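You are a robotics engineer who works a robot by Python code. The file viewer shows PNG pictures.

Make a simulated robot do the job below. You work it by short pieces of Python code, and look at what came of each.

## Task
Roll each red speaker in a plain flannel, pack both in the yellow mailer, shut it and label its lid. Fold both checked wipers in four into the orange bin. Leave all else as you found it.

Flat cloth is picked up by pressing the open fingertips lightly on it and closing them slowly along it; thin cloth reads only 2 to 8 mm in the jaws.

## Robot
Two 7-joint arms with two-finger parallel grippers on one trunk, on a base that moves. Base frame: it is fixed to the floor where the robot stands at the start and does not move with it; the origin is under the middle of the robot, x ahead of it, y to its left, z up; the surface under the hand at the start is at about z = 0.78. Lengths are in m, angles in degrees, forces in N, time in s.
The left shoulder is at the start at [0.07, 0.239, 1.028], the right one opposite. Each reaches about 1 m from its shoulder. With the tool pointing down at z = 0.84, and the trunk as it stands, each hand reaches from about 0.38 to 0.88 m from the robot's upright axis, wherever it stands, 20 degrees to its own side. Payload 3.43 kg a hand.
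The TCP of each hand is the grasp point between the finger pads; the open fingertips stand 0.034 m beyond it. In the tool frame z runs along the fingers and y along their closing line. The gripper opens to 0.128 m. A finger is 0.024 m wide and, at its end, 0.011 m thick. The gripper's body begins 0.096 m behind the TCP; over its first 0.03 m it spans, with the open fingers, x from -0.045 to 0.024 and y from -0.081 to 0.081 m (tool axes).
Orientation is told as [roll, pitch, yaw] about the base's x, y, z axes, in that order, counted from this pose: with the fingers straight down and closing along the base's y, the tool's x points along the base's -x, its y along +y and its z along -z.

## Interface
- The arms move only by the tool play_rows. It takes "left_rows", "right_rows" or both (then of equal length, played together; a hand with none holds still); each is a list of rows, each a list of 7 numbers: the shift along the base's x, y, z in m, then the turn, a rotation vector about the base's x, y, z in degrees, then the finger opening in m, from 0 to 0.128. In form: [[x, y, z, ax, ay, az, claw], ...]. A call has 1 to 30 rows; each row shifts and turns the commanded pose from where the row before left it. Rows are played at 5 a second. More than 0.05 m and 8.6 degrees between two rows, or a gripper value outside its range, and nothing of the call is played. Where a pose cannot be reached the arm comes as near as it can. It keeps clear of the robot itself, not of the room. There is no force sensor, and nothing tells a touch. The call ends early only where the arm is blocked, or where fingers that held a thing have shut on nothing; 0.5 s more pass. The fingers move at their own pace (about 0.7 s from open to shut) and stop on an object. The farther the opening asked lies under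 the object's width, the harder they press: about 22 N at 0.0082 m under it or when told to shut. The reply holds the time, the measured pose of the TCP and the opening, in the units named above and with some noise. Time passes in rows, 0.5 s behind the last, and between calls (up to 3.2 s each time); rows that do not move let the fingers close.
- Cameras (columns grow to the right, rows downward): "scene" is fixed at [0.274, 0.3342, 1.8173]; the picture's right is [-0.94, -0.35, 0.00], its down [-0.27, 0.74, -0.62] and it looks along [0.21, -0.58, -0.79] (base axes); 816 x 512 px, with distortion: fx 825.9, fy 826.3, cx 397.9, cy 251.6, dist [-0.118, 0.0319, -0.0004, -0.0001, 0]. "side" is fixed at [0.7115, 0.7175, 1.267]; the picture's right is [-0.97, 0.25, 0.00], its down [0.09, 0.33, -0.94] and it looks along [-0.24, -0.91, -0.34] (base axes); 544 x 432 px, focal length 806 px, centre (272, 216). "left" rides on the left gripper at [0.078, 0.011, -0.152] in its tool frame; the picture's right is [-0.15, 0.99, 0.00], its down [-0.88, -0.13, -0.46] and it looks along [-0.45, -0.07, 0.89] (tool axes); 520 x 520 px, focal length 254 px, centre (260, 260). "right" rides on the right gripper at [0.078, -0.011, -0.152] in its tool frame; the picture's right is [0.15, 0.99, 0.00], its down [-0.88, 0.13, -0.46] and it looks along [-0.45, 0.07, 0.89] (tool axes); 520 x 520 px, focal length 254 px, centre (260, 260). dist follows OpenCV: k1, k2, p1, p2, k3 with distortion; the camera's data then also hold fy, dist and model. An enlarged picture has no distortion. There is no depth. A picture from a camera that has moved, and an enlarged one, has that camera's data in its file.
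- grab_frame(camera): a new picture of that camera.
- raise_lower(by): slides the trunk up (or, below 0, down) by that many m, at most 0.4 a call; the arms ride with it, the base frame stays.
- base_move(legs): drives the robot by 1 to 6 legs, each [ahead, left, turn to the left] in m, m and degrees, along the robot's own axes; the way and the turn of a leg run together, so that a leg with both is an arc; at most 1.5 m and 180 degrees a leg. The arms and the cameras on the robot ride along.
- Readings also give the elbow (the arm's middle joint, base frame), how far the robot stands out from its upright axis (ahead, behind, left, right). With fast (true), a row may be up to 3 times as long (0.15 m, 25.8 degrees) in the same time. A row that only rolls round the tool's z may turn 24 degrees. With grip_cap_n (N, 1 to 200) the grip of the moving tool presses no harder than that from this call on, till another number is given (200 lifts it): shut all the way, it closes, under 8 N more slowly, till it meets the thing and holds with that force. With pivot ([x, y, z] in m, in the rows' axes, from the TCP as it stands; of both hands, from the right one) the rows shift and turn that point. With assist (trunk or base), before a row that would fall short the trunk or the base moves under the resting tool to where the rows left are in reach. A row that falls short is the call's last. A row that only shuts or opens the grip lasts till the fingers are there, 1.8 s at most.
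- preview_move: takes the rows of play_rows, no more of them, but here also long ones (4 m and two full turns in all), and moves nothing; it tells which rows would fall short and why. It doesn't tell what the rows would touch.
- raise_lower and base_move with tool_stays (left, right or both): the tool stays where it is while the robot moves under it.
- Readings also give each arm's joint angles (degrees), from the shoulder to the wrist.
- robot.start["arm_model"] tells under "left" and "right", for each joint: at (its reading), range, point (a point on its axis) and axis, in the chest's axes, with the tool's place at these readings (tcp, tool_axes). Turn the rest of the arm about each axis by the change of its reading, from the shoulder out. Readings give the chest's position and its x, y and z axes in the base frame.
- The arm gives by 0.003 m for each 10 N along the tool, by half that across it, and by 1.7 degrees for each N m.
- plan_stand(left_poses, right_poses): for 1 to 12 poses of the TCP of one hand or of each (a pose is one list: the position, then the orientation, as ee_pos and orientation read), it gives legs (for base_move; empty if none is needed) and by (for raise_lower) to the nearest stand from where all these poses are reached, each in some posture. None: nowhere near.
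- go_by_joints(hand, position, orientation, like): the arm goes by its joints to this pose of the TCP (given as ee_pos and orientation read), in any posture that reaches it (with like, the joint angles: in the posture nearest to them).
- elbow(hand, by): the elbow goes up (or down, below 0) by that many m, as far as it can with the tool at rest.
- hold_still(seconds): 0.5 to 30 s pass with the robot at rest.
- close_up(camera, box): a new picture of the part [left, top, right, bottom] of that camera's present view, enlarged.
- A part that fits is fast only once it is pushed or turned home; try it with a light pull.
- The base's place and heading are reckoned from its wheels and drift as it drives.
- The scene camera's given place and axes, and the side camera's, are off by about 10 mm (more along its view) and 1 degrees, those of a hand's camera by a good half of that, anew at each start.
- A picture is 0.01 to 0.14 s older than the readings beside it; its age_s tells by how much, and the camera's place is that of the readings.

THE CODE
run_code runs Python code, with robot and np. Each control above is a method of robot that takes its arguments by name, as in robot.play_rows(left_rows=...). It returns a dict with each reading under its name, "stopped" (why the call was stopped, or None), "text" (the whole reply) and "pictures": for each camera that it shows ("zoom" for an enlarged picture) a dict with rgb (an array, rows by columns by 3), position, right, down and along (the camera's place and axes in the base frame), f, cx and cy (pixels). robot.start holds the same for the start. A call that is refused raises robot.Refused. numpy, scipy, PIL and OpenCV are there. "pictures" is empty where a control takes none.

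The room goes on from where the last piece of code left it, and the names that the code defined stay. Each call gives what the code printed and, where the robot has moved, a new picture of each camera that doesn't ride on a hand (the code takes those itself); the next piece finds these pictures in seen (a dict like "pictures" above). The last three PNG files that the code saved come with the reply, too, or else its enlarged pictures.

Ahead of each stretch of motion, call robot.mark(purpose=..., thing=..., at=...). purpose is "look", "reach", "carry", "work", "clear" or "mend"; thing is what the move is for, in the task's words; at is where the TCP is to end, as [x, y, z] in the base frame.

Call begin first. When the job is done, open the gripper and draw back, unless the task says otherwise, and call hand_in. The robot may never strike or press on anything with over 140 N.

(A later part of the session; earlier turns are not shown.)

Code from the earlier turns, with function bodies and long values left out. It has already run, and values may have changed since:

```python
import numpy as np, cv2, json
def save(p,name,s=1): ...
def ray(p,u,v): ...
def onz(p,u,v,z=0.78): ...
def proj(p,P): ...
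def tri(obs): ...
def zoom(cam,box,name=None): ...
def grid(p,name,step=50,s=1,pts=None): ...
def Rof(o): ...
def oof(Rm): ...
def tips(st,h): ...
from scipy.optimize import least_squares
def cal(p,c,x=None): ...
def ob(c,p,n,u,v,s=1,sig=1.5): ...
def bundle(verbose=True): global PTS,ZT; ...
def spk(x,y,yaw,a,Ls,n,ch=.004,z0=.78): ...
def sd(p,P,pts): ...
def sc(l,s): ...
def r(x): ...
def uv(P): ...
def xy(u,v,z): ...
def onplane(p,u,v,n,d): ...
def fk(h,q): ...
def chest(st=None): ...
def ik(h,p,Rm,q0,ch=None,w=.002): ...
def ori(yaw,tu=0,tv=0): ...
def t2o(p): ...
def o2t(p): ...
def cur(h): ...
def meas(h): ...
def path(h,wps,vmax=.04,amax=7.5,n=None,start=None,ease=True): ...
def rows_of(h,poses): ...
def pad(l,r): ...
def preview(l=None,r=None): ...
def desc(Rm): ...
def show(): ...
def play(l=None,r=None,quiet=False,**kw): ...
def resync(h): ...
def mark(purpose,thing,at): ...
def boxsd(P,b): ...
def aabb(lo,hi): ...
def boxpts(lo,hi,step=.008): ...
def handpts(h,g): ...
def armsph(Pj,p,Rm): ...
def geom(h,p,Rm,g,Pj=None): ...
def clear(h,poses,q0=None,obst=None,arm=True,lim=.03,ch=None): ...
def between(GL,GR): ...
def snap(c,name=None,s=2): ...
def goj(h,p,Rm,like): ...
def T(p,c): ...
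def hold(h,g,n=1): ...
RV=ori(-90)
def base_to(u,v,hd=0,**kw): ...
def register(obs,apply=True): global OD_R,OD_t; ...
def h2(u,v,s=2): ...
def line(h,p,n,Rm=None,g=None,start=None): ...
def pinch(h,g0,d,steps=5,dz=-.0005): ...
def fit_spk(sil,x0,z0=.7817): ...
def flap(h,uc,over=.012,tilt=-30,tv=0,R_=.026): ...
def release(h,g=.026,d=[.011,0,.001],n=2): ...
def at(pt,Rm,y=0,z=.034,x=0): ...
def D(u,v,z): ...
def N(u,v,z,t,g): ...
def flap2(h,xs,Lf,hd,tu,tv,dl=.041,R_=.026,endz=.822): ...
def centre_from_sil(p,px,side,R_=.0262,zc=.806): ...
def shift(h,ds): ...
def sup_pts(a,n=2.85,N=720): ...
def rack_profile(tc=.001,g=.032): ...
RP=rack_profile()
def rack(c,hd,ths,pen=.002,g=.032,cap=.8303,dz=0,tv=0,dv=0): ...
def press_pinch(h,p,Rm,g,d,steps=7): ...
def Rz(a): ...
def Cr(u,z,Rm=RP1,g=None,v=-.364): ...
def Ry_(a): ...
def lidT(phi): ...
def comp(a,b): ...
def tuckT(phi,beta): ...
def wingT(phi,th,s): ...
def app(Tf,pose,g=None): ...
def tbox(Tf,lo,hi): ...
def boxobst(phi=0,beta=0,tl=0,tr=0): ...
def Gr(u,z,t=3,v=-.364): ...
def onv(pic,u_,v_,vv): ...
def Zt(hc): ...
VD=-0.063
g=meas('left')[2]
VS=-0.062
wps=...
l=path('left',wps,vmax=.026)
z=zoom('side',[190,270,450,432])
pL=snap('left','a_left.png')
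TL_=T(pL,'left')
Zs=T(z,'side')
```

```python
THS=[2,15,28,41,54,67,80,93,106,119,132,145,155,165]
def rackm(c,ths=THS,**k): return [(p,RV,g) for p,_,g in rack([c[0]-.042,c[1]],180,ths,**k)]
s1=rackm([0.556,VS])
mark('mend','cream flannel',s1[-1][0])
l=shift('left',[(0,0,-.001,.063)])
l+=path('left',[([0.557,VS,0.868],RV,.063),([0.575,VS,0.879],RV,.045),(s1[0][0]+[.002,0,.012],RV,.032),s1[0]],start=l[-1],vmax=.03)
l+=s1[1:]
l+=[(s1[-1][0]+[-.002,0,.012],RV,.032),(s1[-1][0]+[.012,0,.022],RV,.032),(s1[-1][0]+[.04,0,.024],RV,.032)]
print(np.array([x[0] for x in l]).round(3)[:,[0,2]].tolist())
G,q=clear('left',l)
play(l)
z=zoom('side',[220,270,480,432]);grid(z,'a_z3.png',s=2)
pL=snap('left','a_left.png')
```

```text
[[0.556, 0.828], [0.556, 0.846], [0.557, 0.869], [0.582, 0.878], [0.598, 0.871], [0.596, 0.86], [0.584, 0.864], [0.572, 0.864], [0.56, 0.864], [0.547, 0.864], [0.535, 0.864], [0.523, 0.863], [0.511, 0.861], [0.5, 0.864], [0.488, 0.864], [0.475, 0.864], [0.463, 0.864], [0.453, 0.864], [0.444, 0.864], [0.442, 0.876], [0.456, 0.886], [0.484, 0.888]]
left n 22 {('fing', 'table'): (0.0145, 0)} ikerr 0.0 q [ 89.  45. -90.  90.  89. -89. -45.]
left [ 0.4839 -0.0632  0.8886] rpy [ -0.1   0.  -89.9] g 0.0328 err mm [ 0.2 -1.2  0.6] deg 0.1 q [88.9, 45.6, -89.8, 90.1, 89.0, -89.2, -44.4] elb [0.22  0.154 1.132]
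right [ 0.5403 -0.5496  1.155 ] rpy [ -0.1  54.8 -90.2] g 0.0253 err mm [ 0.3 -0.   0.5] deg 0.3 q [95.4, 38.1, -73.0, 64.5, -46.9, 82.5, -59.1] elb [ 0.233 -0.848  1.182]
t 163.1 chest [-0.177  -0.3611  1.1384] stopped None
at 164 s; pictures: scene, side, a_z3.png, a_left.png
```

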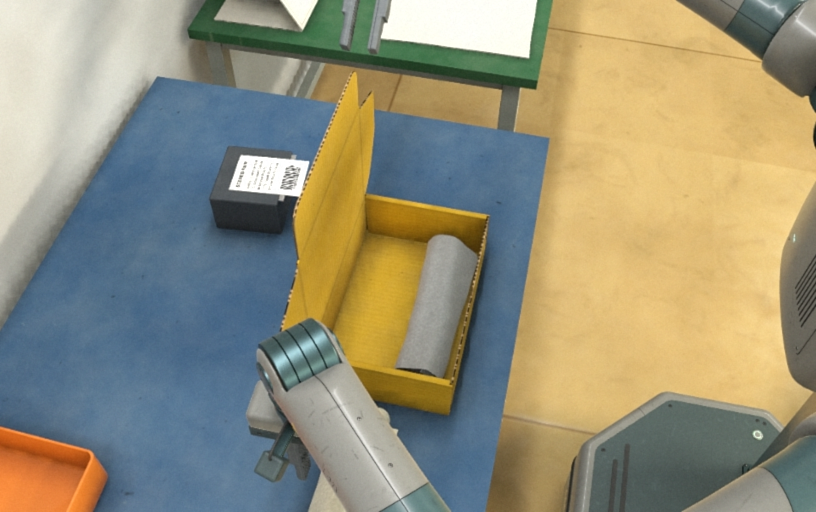

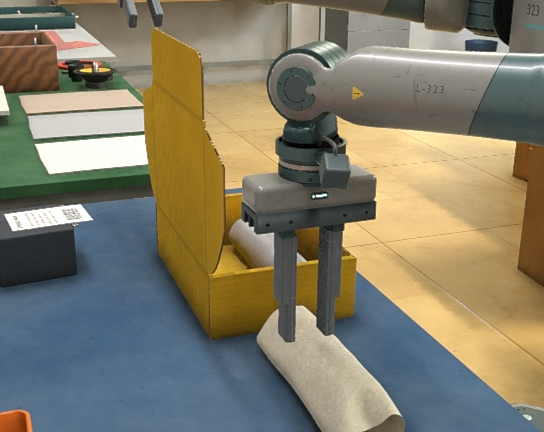

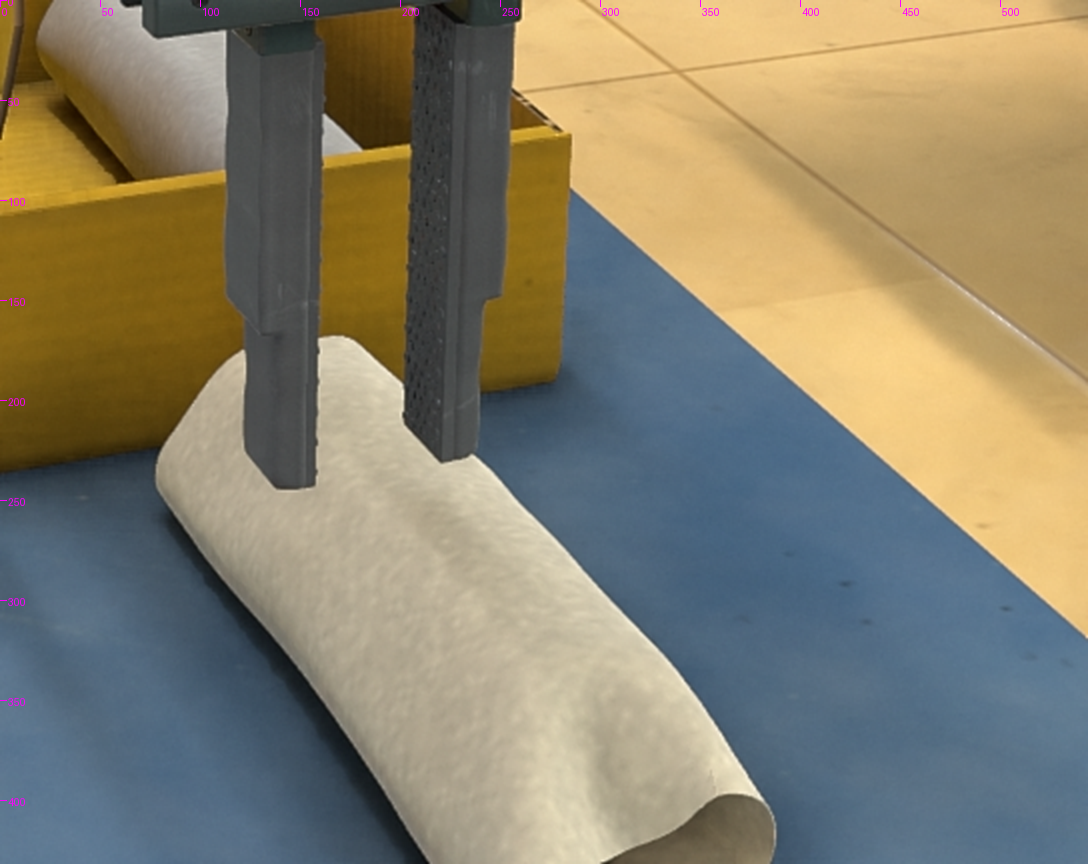

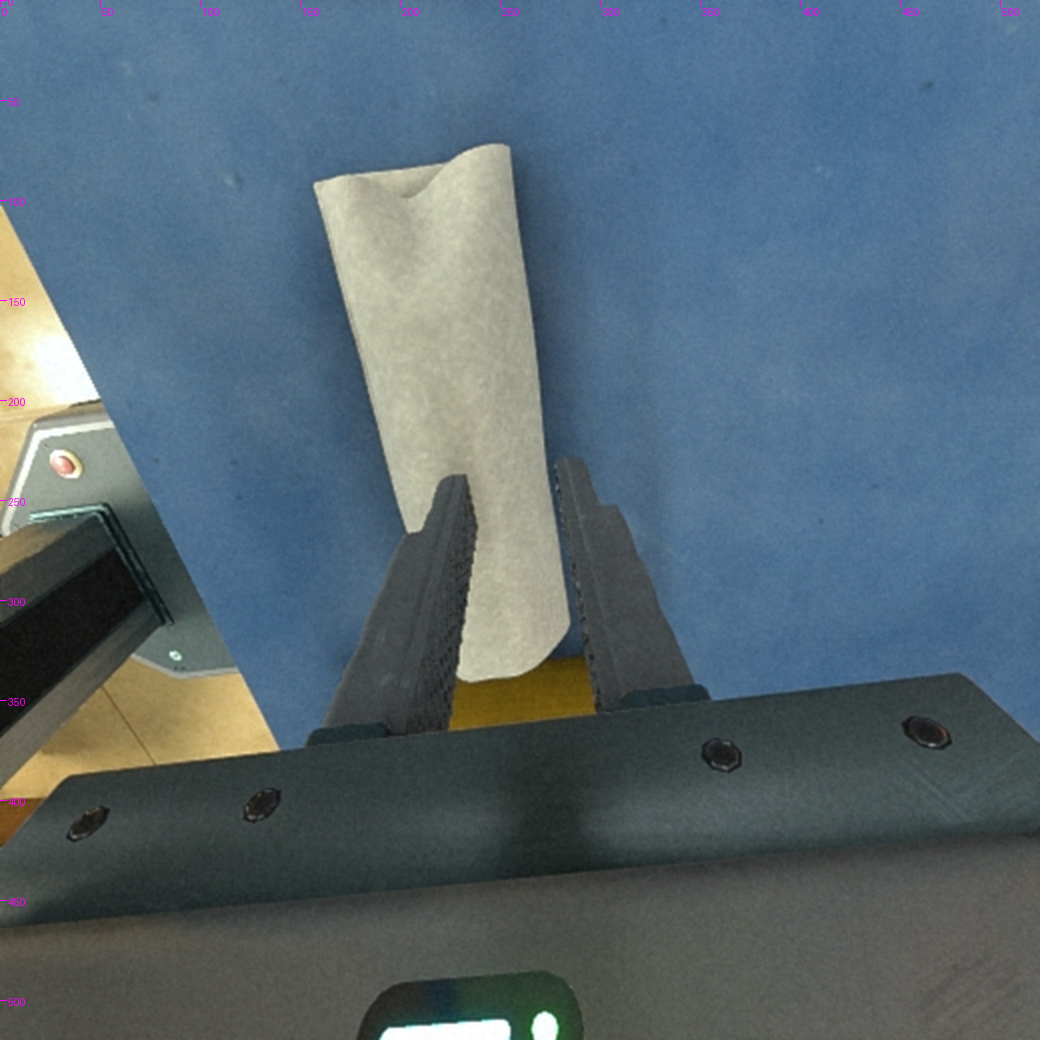

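```python
zl=zoom('left',[145,55,275,185]);grid(zl,'a_z.png',s=2)
z5=zoom('side',[330,385,420,432]);grid(z5,'a_z2.png',s=2)
TL_=T(pL,'left');Zs=T(z,'side')
print('rear',centre_from_sil(TL_,sc([(517,215),(528,295),(538,370),(545,445),(556,530),(566,600)],2),+1,.026,.8065).round(4).tolist())
print('front',[onz(TL_,a/2,b/2,.79).round(4).tolist() for a,b in [(315,184),(340,280),(365,375),(385,455),(405,525)]])
print('rear side cam',centre_from_sil(Zs,sc([(205,555),(290,660),(355,755),(410,838)],2),+1,.026,.8065).round(4).tolist())
```

```text
rear [[0.4719, 0.0325], [0.472, 0.004], [0.4719, -0.0263], [0.4704, -0.0606], [0.47, -0.1059], [0.4701, -0.1494]]
front [[0.4193, 0.0567, 0.79], [0.4184, 0.0214, 0.79], [0.4175, -0.0194, 0.79], [0.4161, -0.0592, 0.79], [0.416, -0.0994, 0.79]]
rear side cam [[0.4696, -0.1316], [0.4671, -0.0733], [0.4679, -0.0266], [0.469, 0.0106]]
at 164 s; pictures: a_z.png, a_z2.png
```

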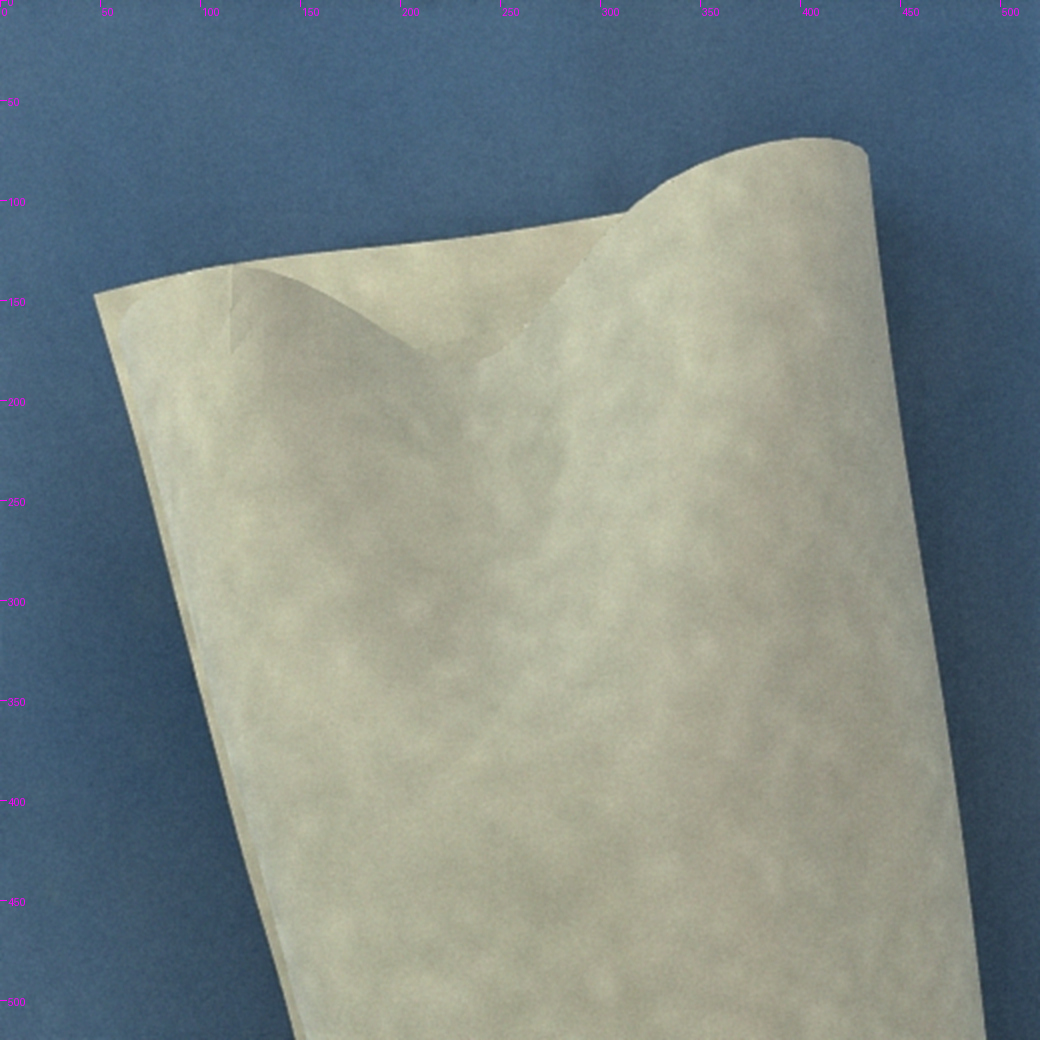

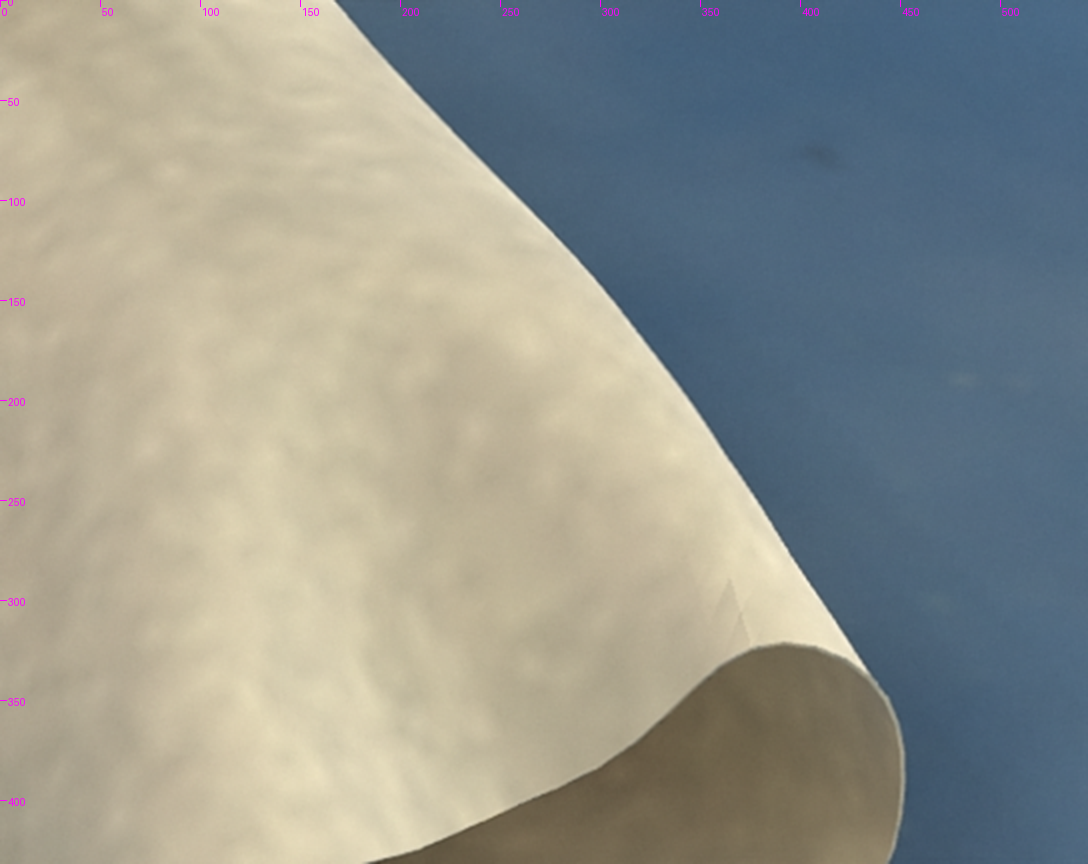

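```python
s2=rackm([0.469,VS])
mark('mend','cream flannel',s2[-1][0])
l=path('left',[(s2[0][0]+[.0,0,.014],RV,.032),s2[0]],vmax=.03,n=3)
l+=s2[1:]
l+=[(s2[-1][0]+[-.002,0,.012],RV,.034),(s2[-1][0]+[.006,0,.022],RV,.05),(s2[-1][0]+[.018,0,.025],RV,.07)]
G,q=clear('left',l)
play(l)
z=zoom('side',[330,290,544,432]);grid(z,'a_z3.png',s=2)
z5=zoom('side',[400,370,500,432]);grid(z5,'a_z2.png',s=2)
pL=snap('left','a_left.png')
```

```text
left n 19 {} ikerr 0.0 q [ 89.  55. -90. 113.  89. -89. -32.]
left [ 0.3746 -0.0633  0.8899] rpy [  0.   0. -90.] g 0.0706 err mm [-0.1 -1.3  0.9] deg 0.0 q [89.7, 55.6, -90.5, 113.3, 89.3, -89.3, -31.3] elb [0.167 0.207 1.132]
right [ 0.5406 -0.5495  1.1549] rpy [ -0.2  54.8 -90.2] g 0.0253 err mm [0.6 0.  0.4] deg 0.2 q [95.8, 37.8, -73.0, 63.9, -46.8, 82.9, -59.0] elb [ 0.234 -0.846  1.18 ]
t 168.4 chest [-0.1772 -0.361   1.1335] stopped None
at 168 s; pictures: scene, side, a_z3.png, a_z2.png, a_left.png
```

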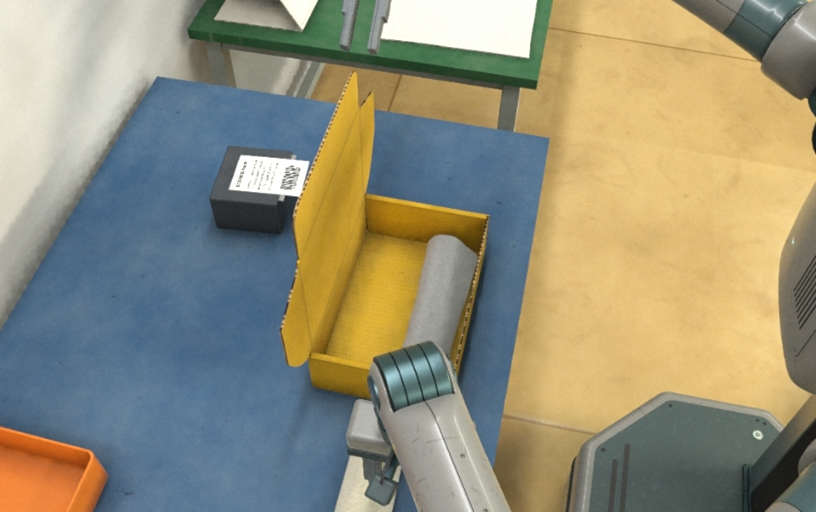

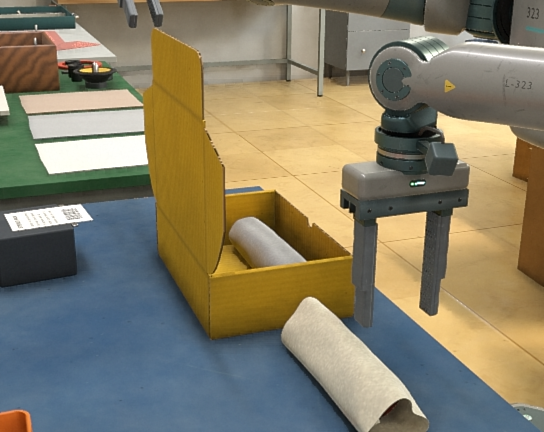

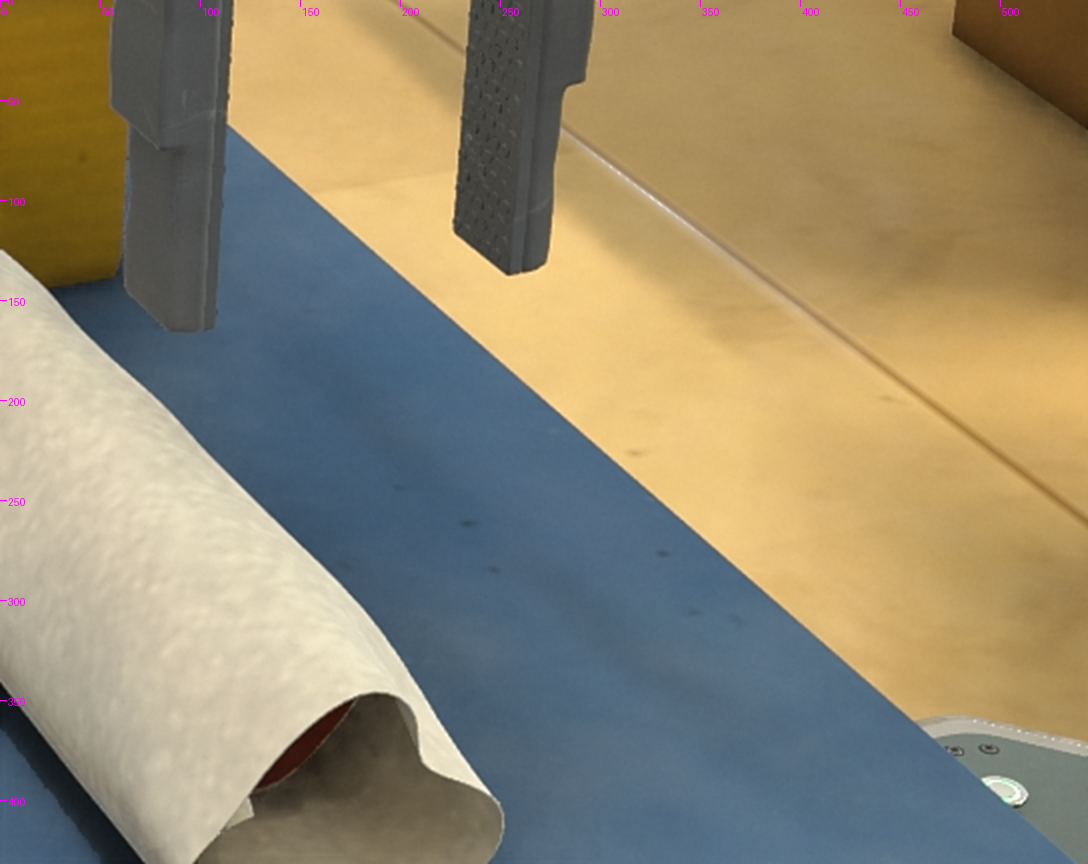

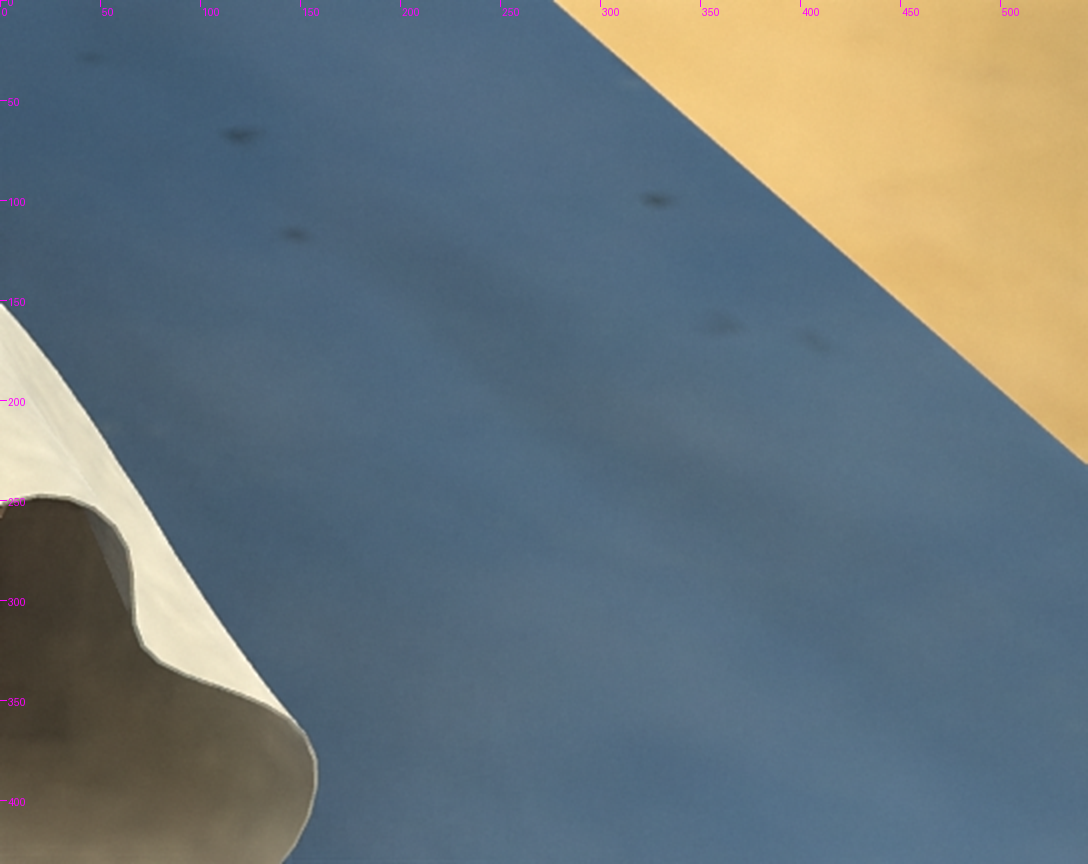

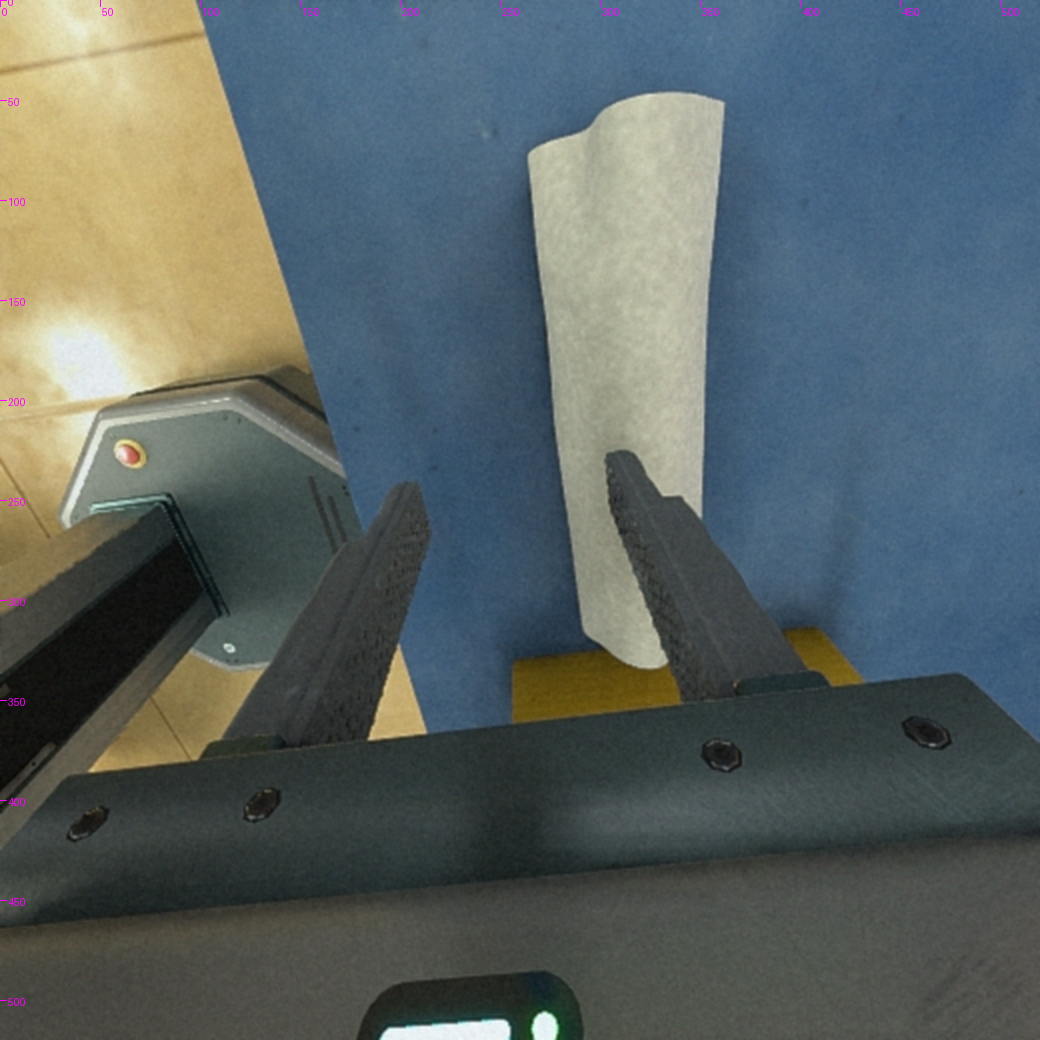

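```python
TL_=T(pL,'left');Zs=T(z,'side')
print('rear',centre_from_sil(TL_,sc([(722,125),(713,220),(707,310),(704,400),(702,490)],2),+1,.026,.8065).round(4).tolist())
print('front',centre_from_sil(TL_,sc([(531,180),(541,280),(551,380),(563,480),(576,580)],2),-1,.026,.8065).round(4).tolist())
z5=zoom('side',[360,380,440,432]);grid(z5,'a_z2.png',s=2)
z6=zoom('side',[265,285,445,432]);grid(z6,'a_z3.png',s=2)
zl=zoom('left',[250,30,380,160]);grid(zl,'a_z.png',s=2)
```

```text
rear [[0.4374, 0.0478], [0.4348, 0.0193], [0.4328, -0.012], [0.4319, -0.0485], [0.4312, -0.0914]]
front [[0.4217, 0.0434], [0.4208, 0.0088], [0.4196, -0.0317], [0.4193, -0.08], [0.4194, -0.1385]]
at 168 s; pictures: a_z2.png, a_z3.png, a_z.png
```

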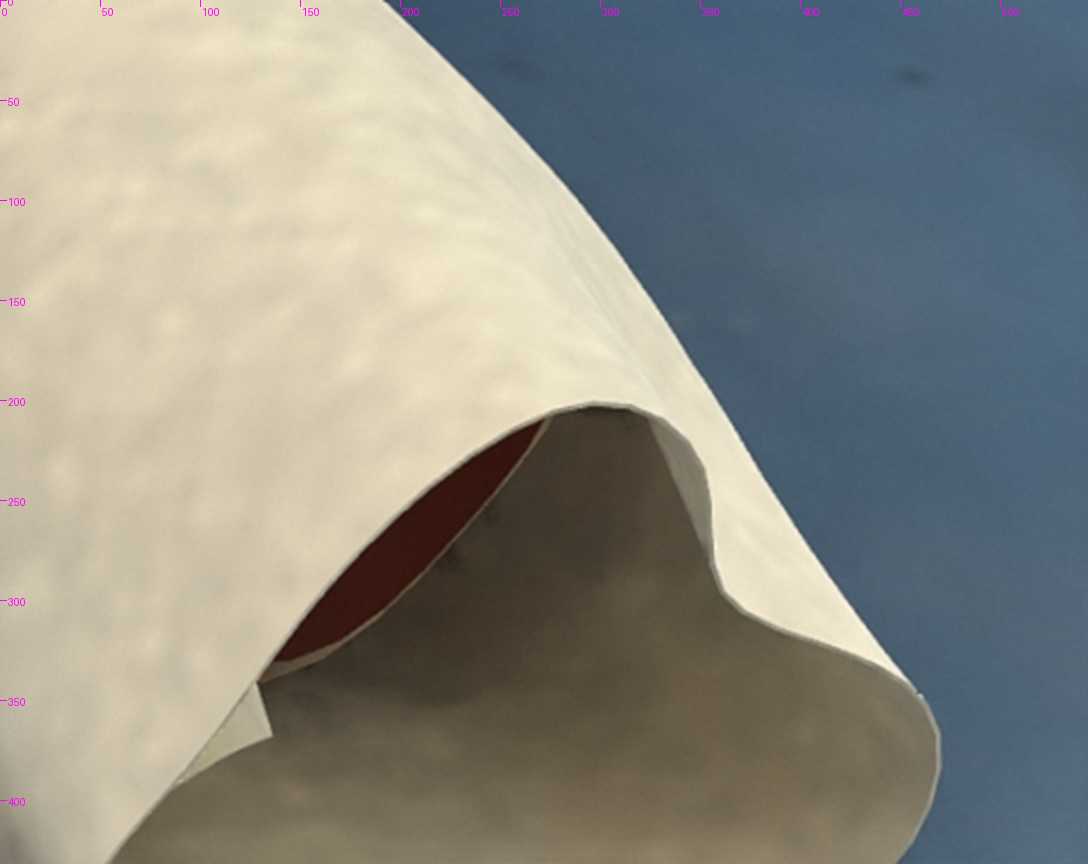

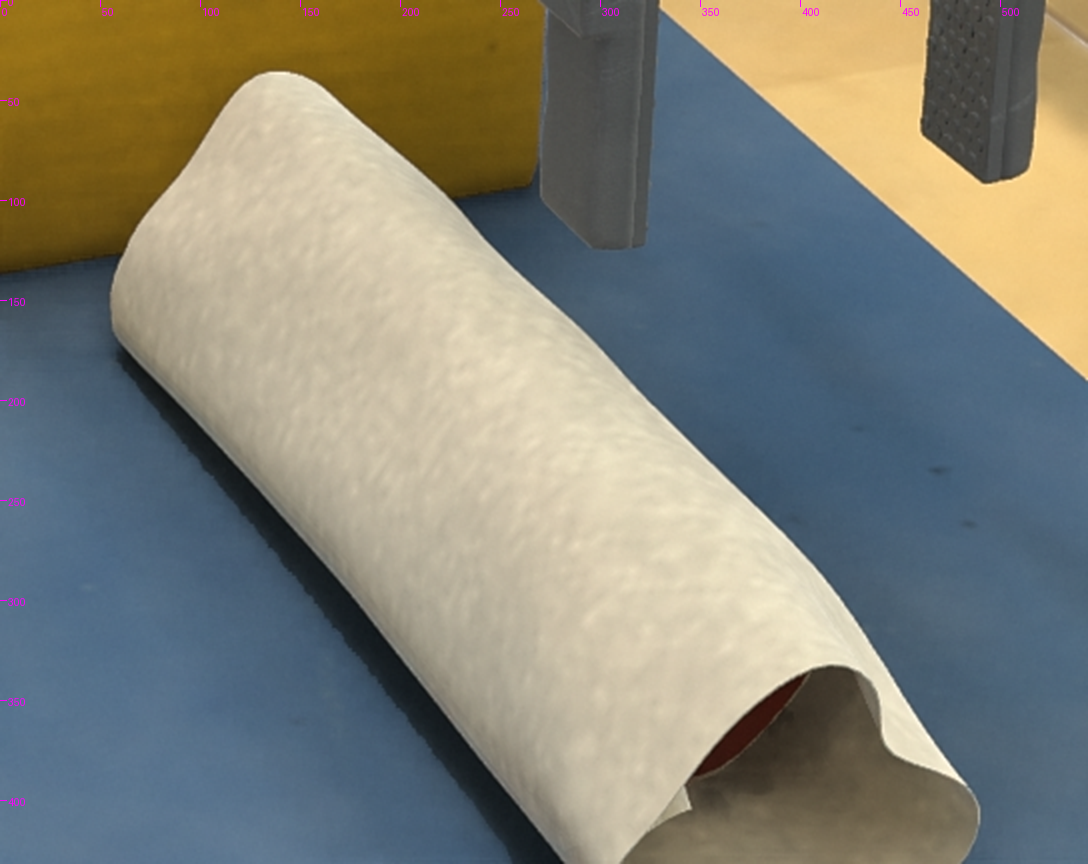

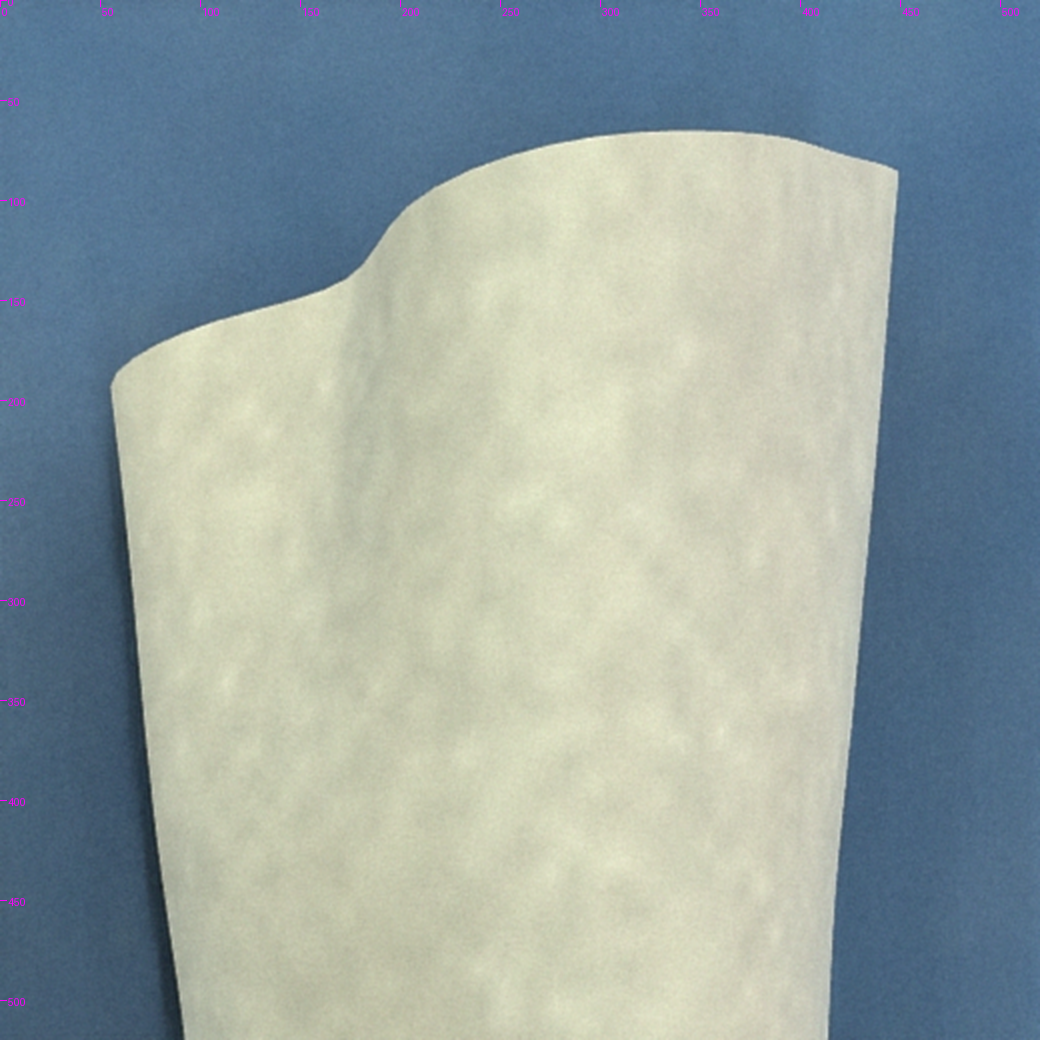

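```python
Z5=T(z5,'side');Z6=T(z6,'side');ZL_=T(zl,'left')
pts=sc([(548,418),(525,455),(500,485),(440,556),(380,614),(330,652),(280,670)],2)
for vv in (0.005,0.012,0.02,0.028):
    E=np.array([onv(Z5,a,b,vv) for a,b in pts])[:,[0,2]]
    def res(x):
        a=np.radians(x[1]);zc=.7805+.002+.0242*(abs(np.cos(a))**1.54+abs(np.sin(a))**1.54)**(1/1.54)
        Q=(E-[x[0],zc])@np.array([[np.cos(a),-np.sin(a)],[np.sin(a),np.cos(a)]]);return (abs(Q[:,0])**2.85+abs(Q[:,1])**2.85)**(1/2.85)-.0242
    best=min((least_squares(res,[.43,a0]) for a0 in (10,35,55,80)),key=lambda r:r.cost);print(vv,best.x.round(4),np.abs(best.fun).max().round(4))
edge=[(107,862),(170,790),(255,680),(350,560),(450,470),(550,412),(610,402),(670,422),(705,470),(712,560),(745,613),(850,652),(920,695),(940,760),(925,825),(897,862)]
E=np.array([onv(Z5,a/2,b/2,.057) for a,b in edge]);print(E[:,[0,2]].round(4).tolist())
print('inner corner',onv(Z5,136,368,.057).round(4),onv(Z5,129,341,.05).round(4))
```

```text
0.005 [ 0.42   37.9632] 0.001
0.012 [ 0.4295 56.2622] 0.0018
0.02 [ 0.4379 47.2199] 0.0051
0.028 [ 0.445  36.7489] 0.0078
[[0.4615, 0.8077], [0.4569, 0.8127], [0.4507, 0.8204], [0.4438, 0.8287], [0.4363, 0.8345], [0.4286, 0.8376], [0.4238, 0.8374], [0.4188, 0.8348], [0.4156, 0.8301], [0.4144, 0.8224], [0.4113, 0.8174], [0.4023, 0.8121], [0.396, 0.8072], [0.3938, 0.8012], [0.3946, 0.7958], [0.3967, 0.7931]]
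inner corner [0.449  0.057  0.8154] [0.4465 0.05   0.8148]
at 168 s; pictures: none, as the robot has not moved
```

```python
s3=rackm([0.446,VS],ths=[30,42,54,67,80,93,106,119,131,141,149])
mark('mend','cream flannel',s3[-1][0])
l=path('left',[([0.43,VS,0.889],RV,.04),(s3[0][0]+[.0,0,.016],RV,.032),s3[0]],vmax=.035)
l+=s3[1:]
l+=[(s3[-1][0]+[-.004,0,.011],RV,.032),(s3[-1][0]+[.002,0,.022],RV,.05),(s3[-1][0]+[.018,0,.025],RV,.072)]
G,q=clear('left',l)
play(l)
z6=zoom('side',[310,275,490,432]);grid(z6,'a_z3.png',s=2)
z5=zoom('side',[400,375,490,432]);grid(z5,'a_z2.png',s=2)
pL=snap('left','a_left.png')
```

```text
left n 18 {} ikerr 0.0 q [ 90.  56. -91. 114.  89. -89. -31.]
left [ 0.3667 -0.0629  0.8897] rpy [  0.2   0.  -89.9] g 0.0715 err mm [ 0.1 -0.9  0.4] deg 0.2 q [88.5, 56.4, -89.6, 114.9, 88.5, -89.3, -30.4] elb [0.163 0.211 1.132]
right [ 0.5403 -0.5495  1.1551] rpy [ -0.1  54.8 -90.2] g 0.0253 err mm [0.3 0.1 0.6] deg 0.3 q [95.4, 38.0, -73.0, 64.3, -46.8, 82.6, -59.1] elb [ 0.233 -0.847  1.181]
t 172.6 chest [-0.1774 -0.3609  1.1377] stopped None
at 173 s; pictures: scene, side, a_z3.png, a_z2.png, a_left.png
```

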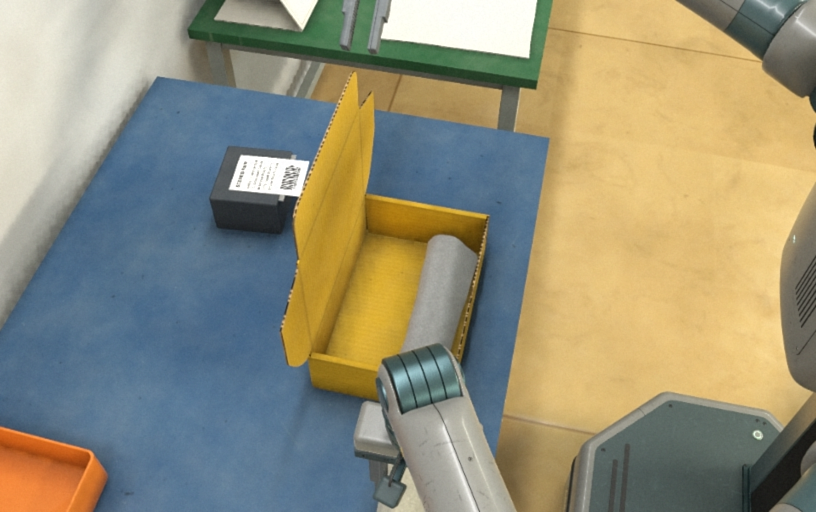

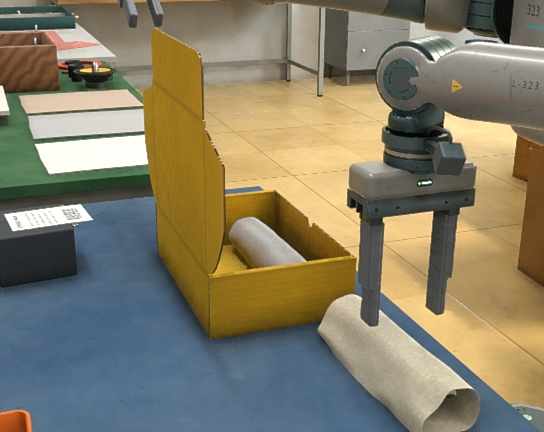

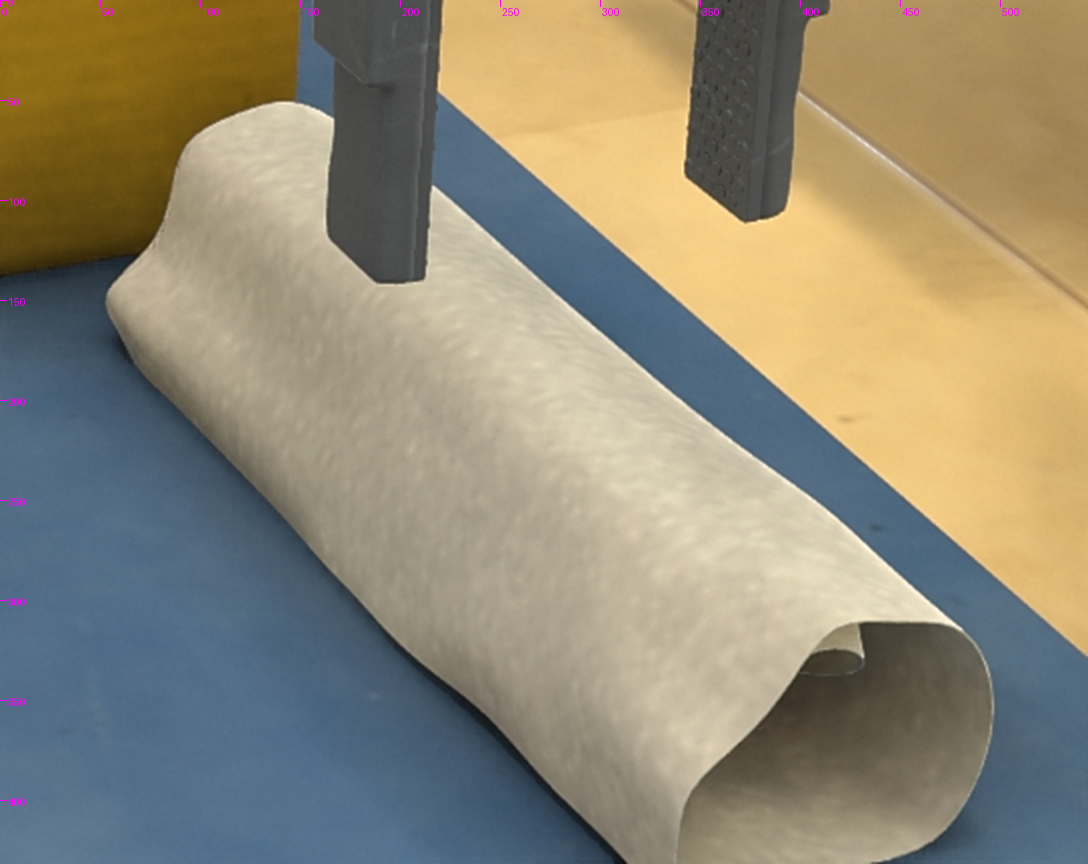

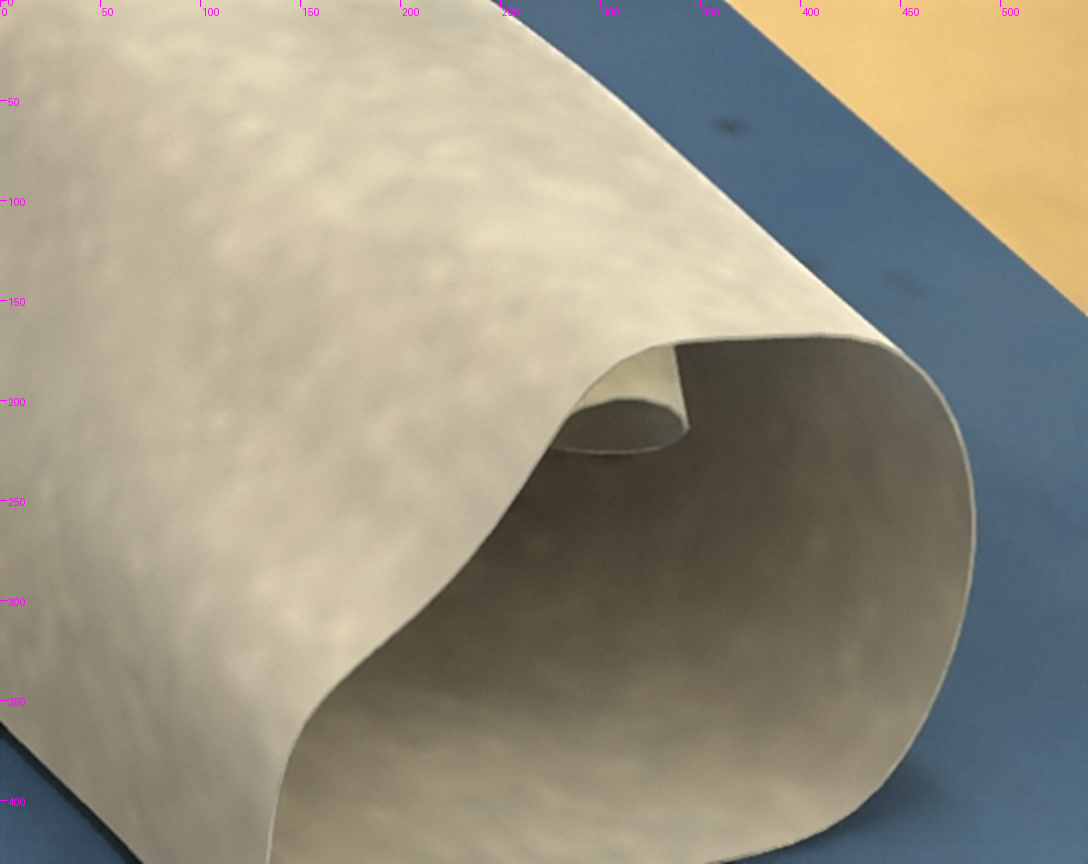

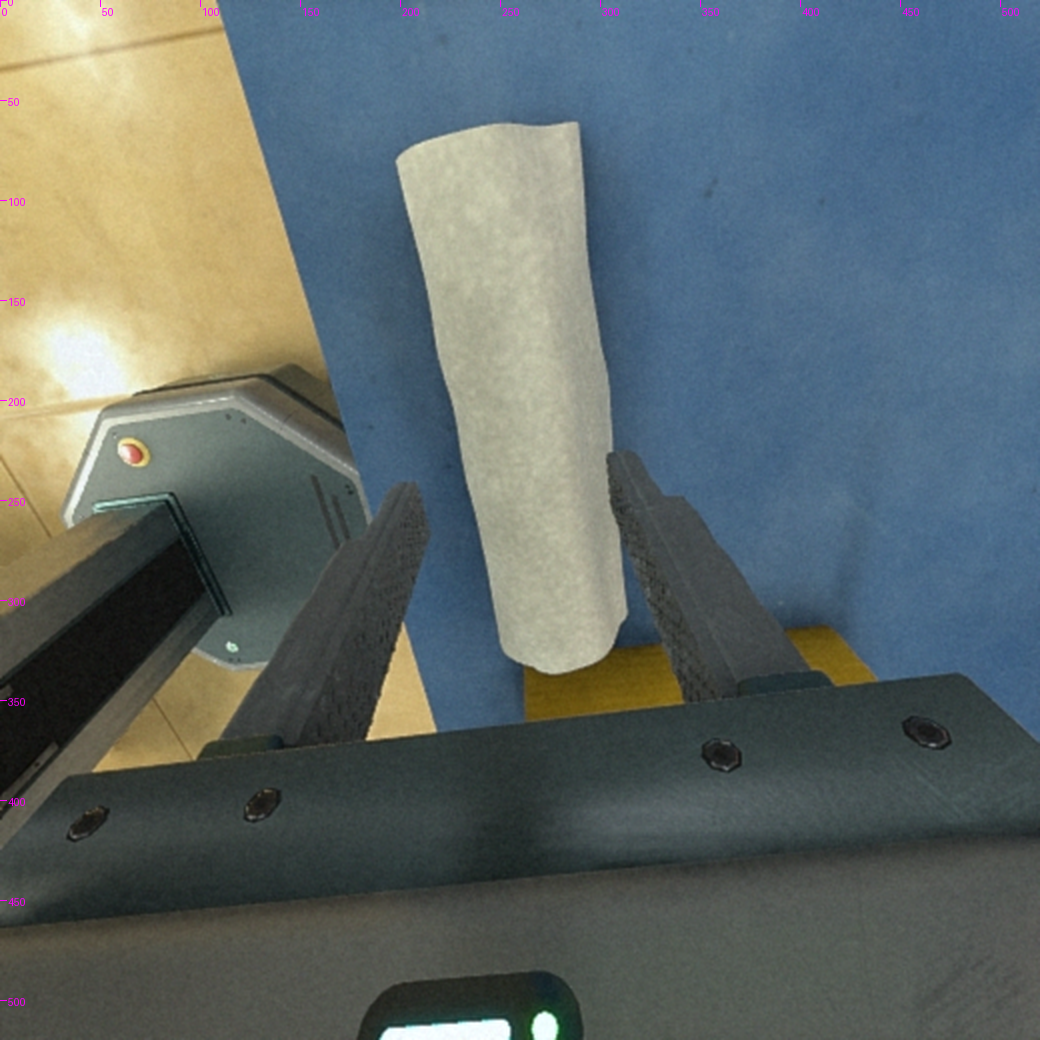

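```python
TL_=T(pL,'left');Z6=T(z6,'side');Z5=T(z5,'side')
print('front',centre_from_sil(TL_,sc([(400,170),(425,275),(440,355),(458,425),(475,510),(495,610)],2),-1,.0262,.8065).round(4).tolist())
print('front side',centre_from_sil(Z6,sc([(480,228),(560,300),(680,402),(800,490),(900,578)],2),-1,.0272,.807).round(4).tolist())
print('rear',[onz(TL_,a/2,b/2,.79).round(4).tolist() for a,b in [(578,124),(587,250),(608,380),(612,450),(627,610)]])
print('rear side',[onz(Z6,a/2,b/2,.783).round(4).tolist() for a,b in [(135,360),(270,500),(400,640),(480,712),(620,858)]])
print('ends',onz(TL_,250,61.5,.835).round(4),onz(TL_,278,336,.835).round(4))
zc_=zoom('scene',[330,190,500,400]);grid(zc_,'a_z.png',s=2)
```

```text
front [[0.3672, 0.0533], [0.368, 0.0181], [0.3671, -0.0127], [0.3683, -0.0437], [0.3677, -0.0866], [0.3668, -0.1471]]
front side [[0.3691, -0.1188], [0.3688, -0.0839], [0.3672, -0.0376], [0.3629, 0.0004], [0.3624, 0.0344]]
rear [[0.4094, 0.0605, 0.79], [0.4088, 0.0168, 0.79], [0.4135, -0.0391, 0.79], [0.4128, -0.0742, 0.79], [0.4144, -0.175, 0.79]]
rear side [[0.4075, -0.1639, 0.783], [0.4051, -0.0986, 0.783], [0.4039, -0.0407, 0.783], [0.401, -0.0125, 0.783], [0.3993, 0.039, 0.783]]
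ends [0.3794 0.0563 0.835 ] [ 0.369  -0.1739  0.835 ]
at 174 s; pictures: a_z.png
```

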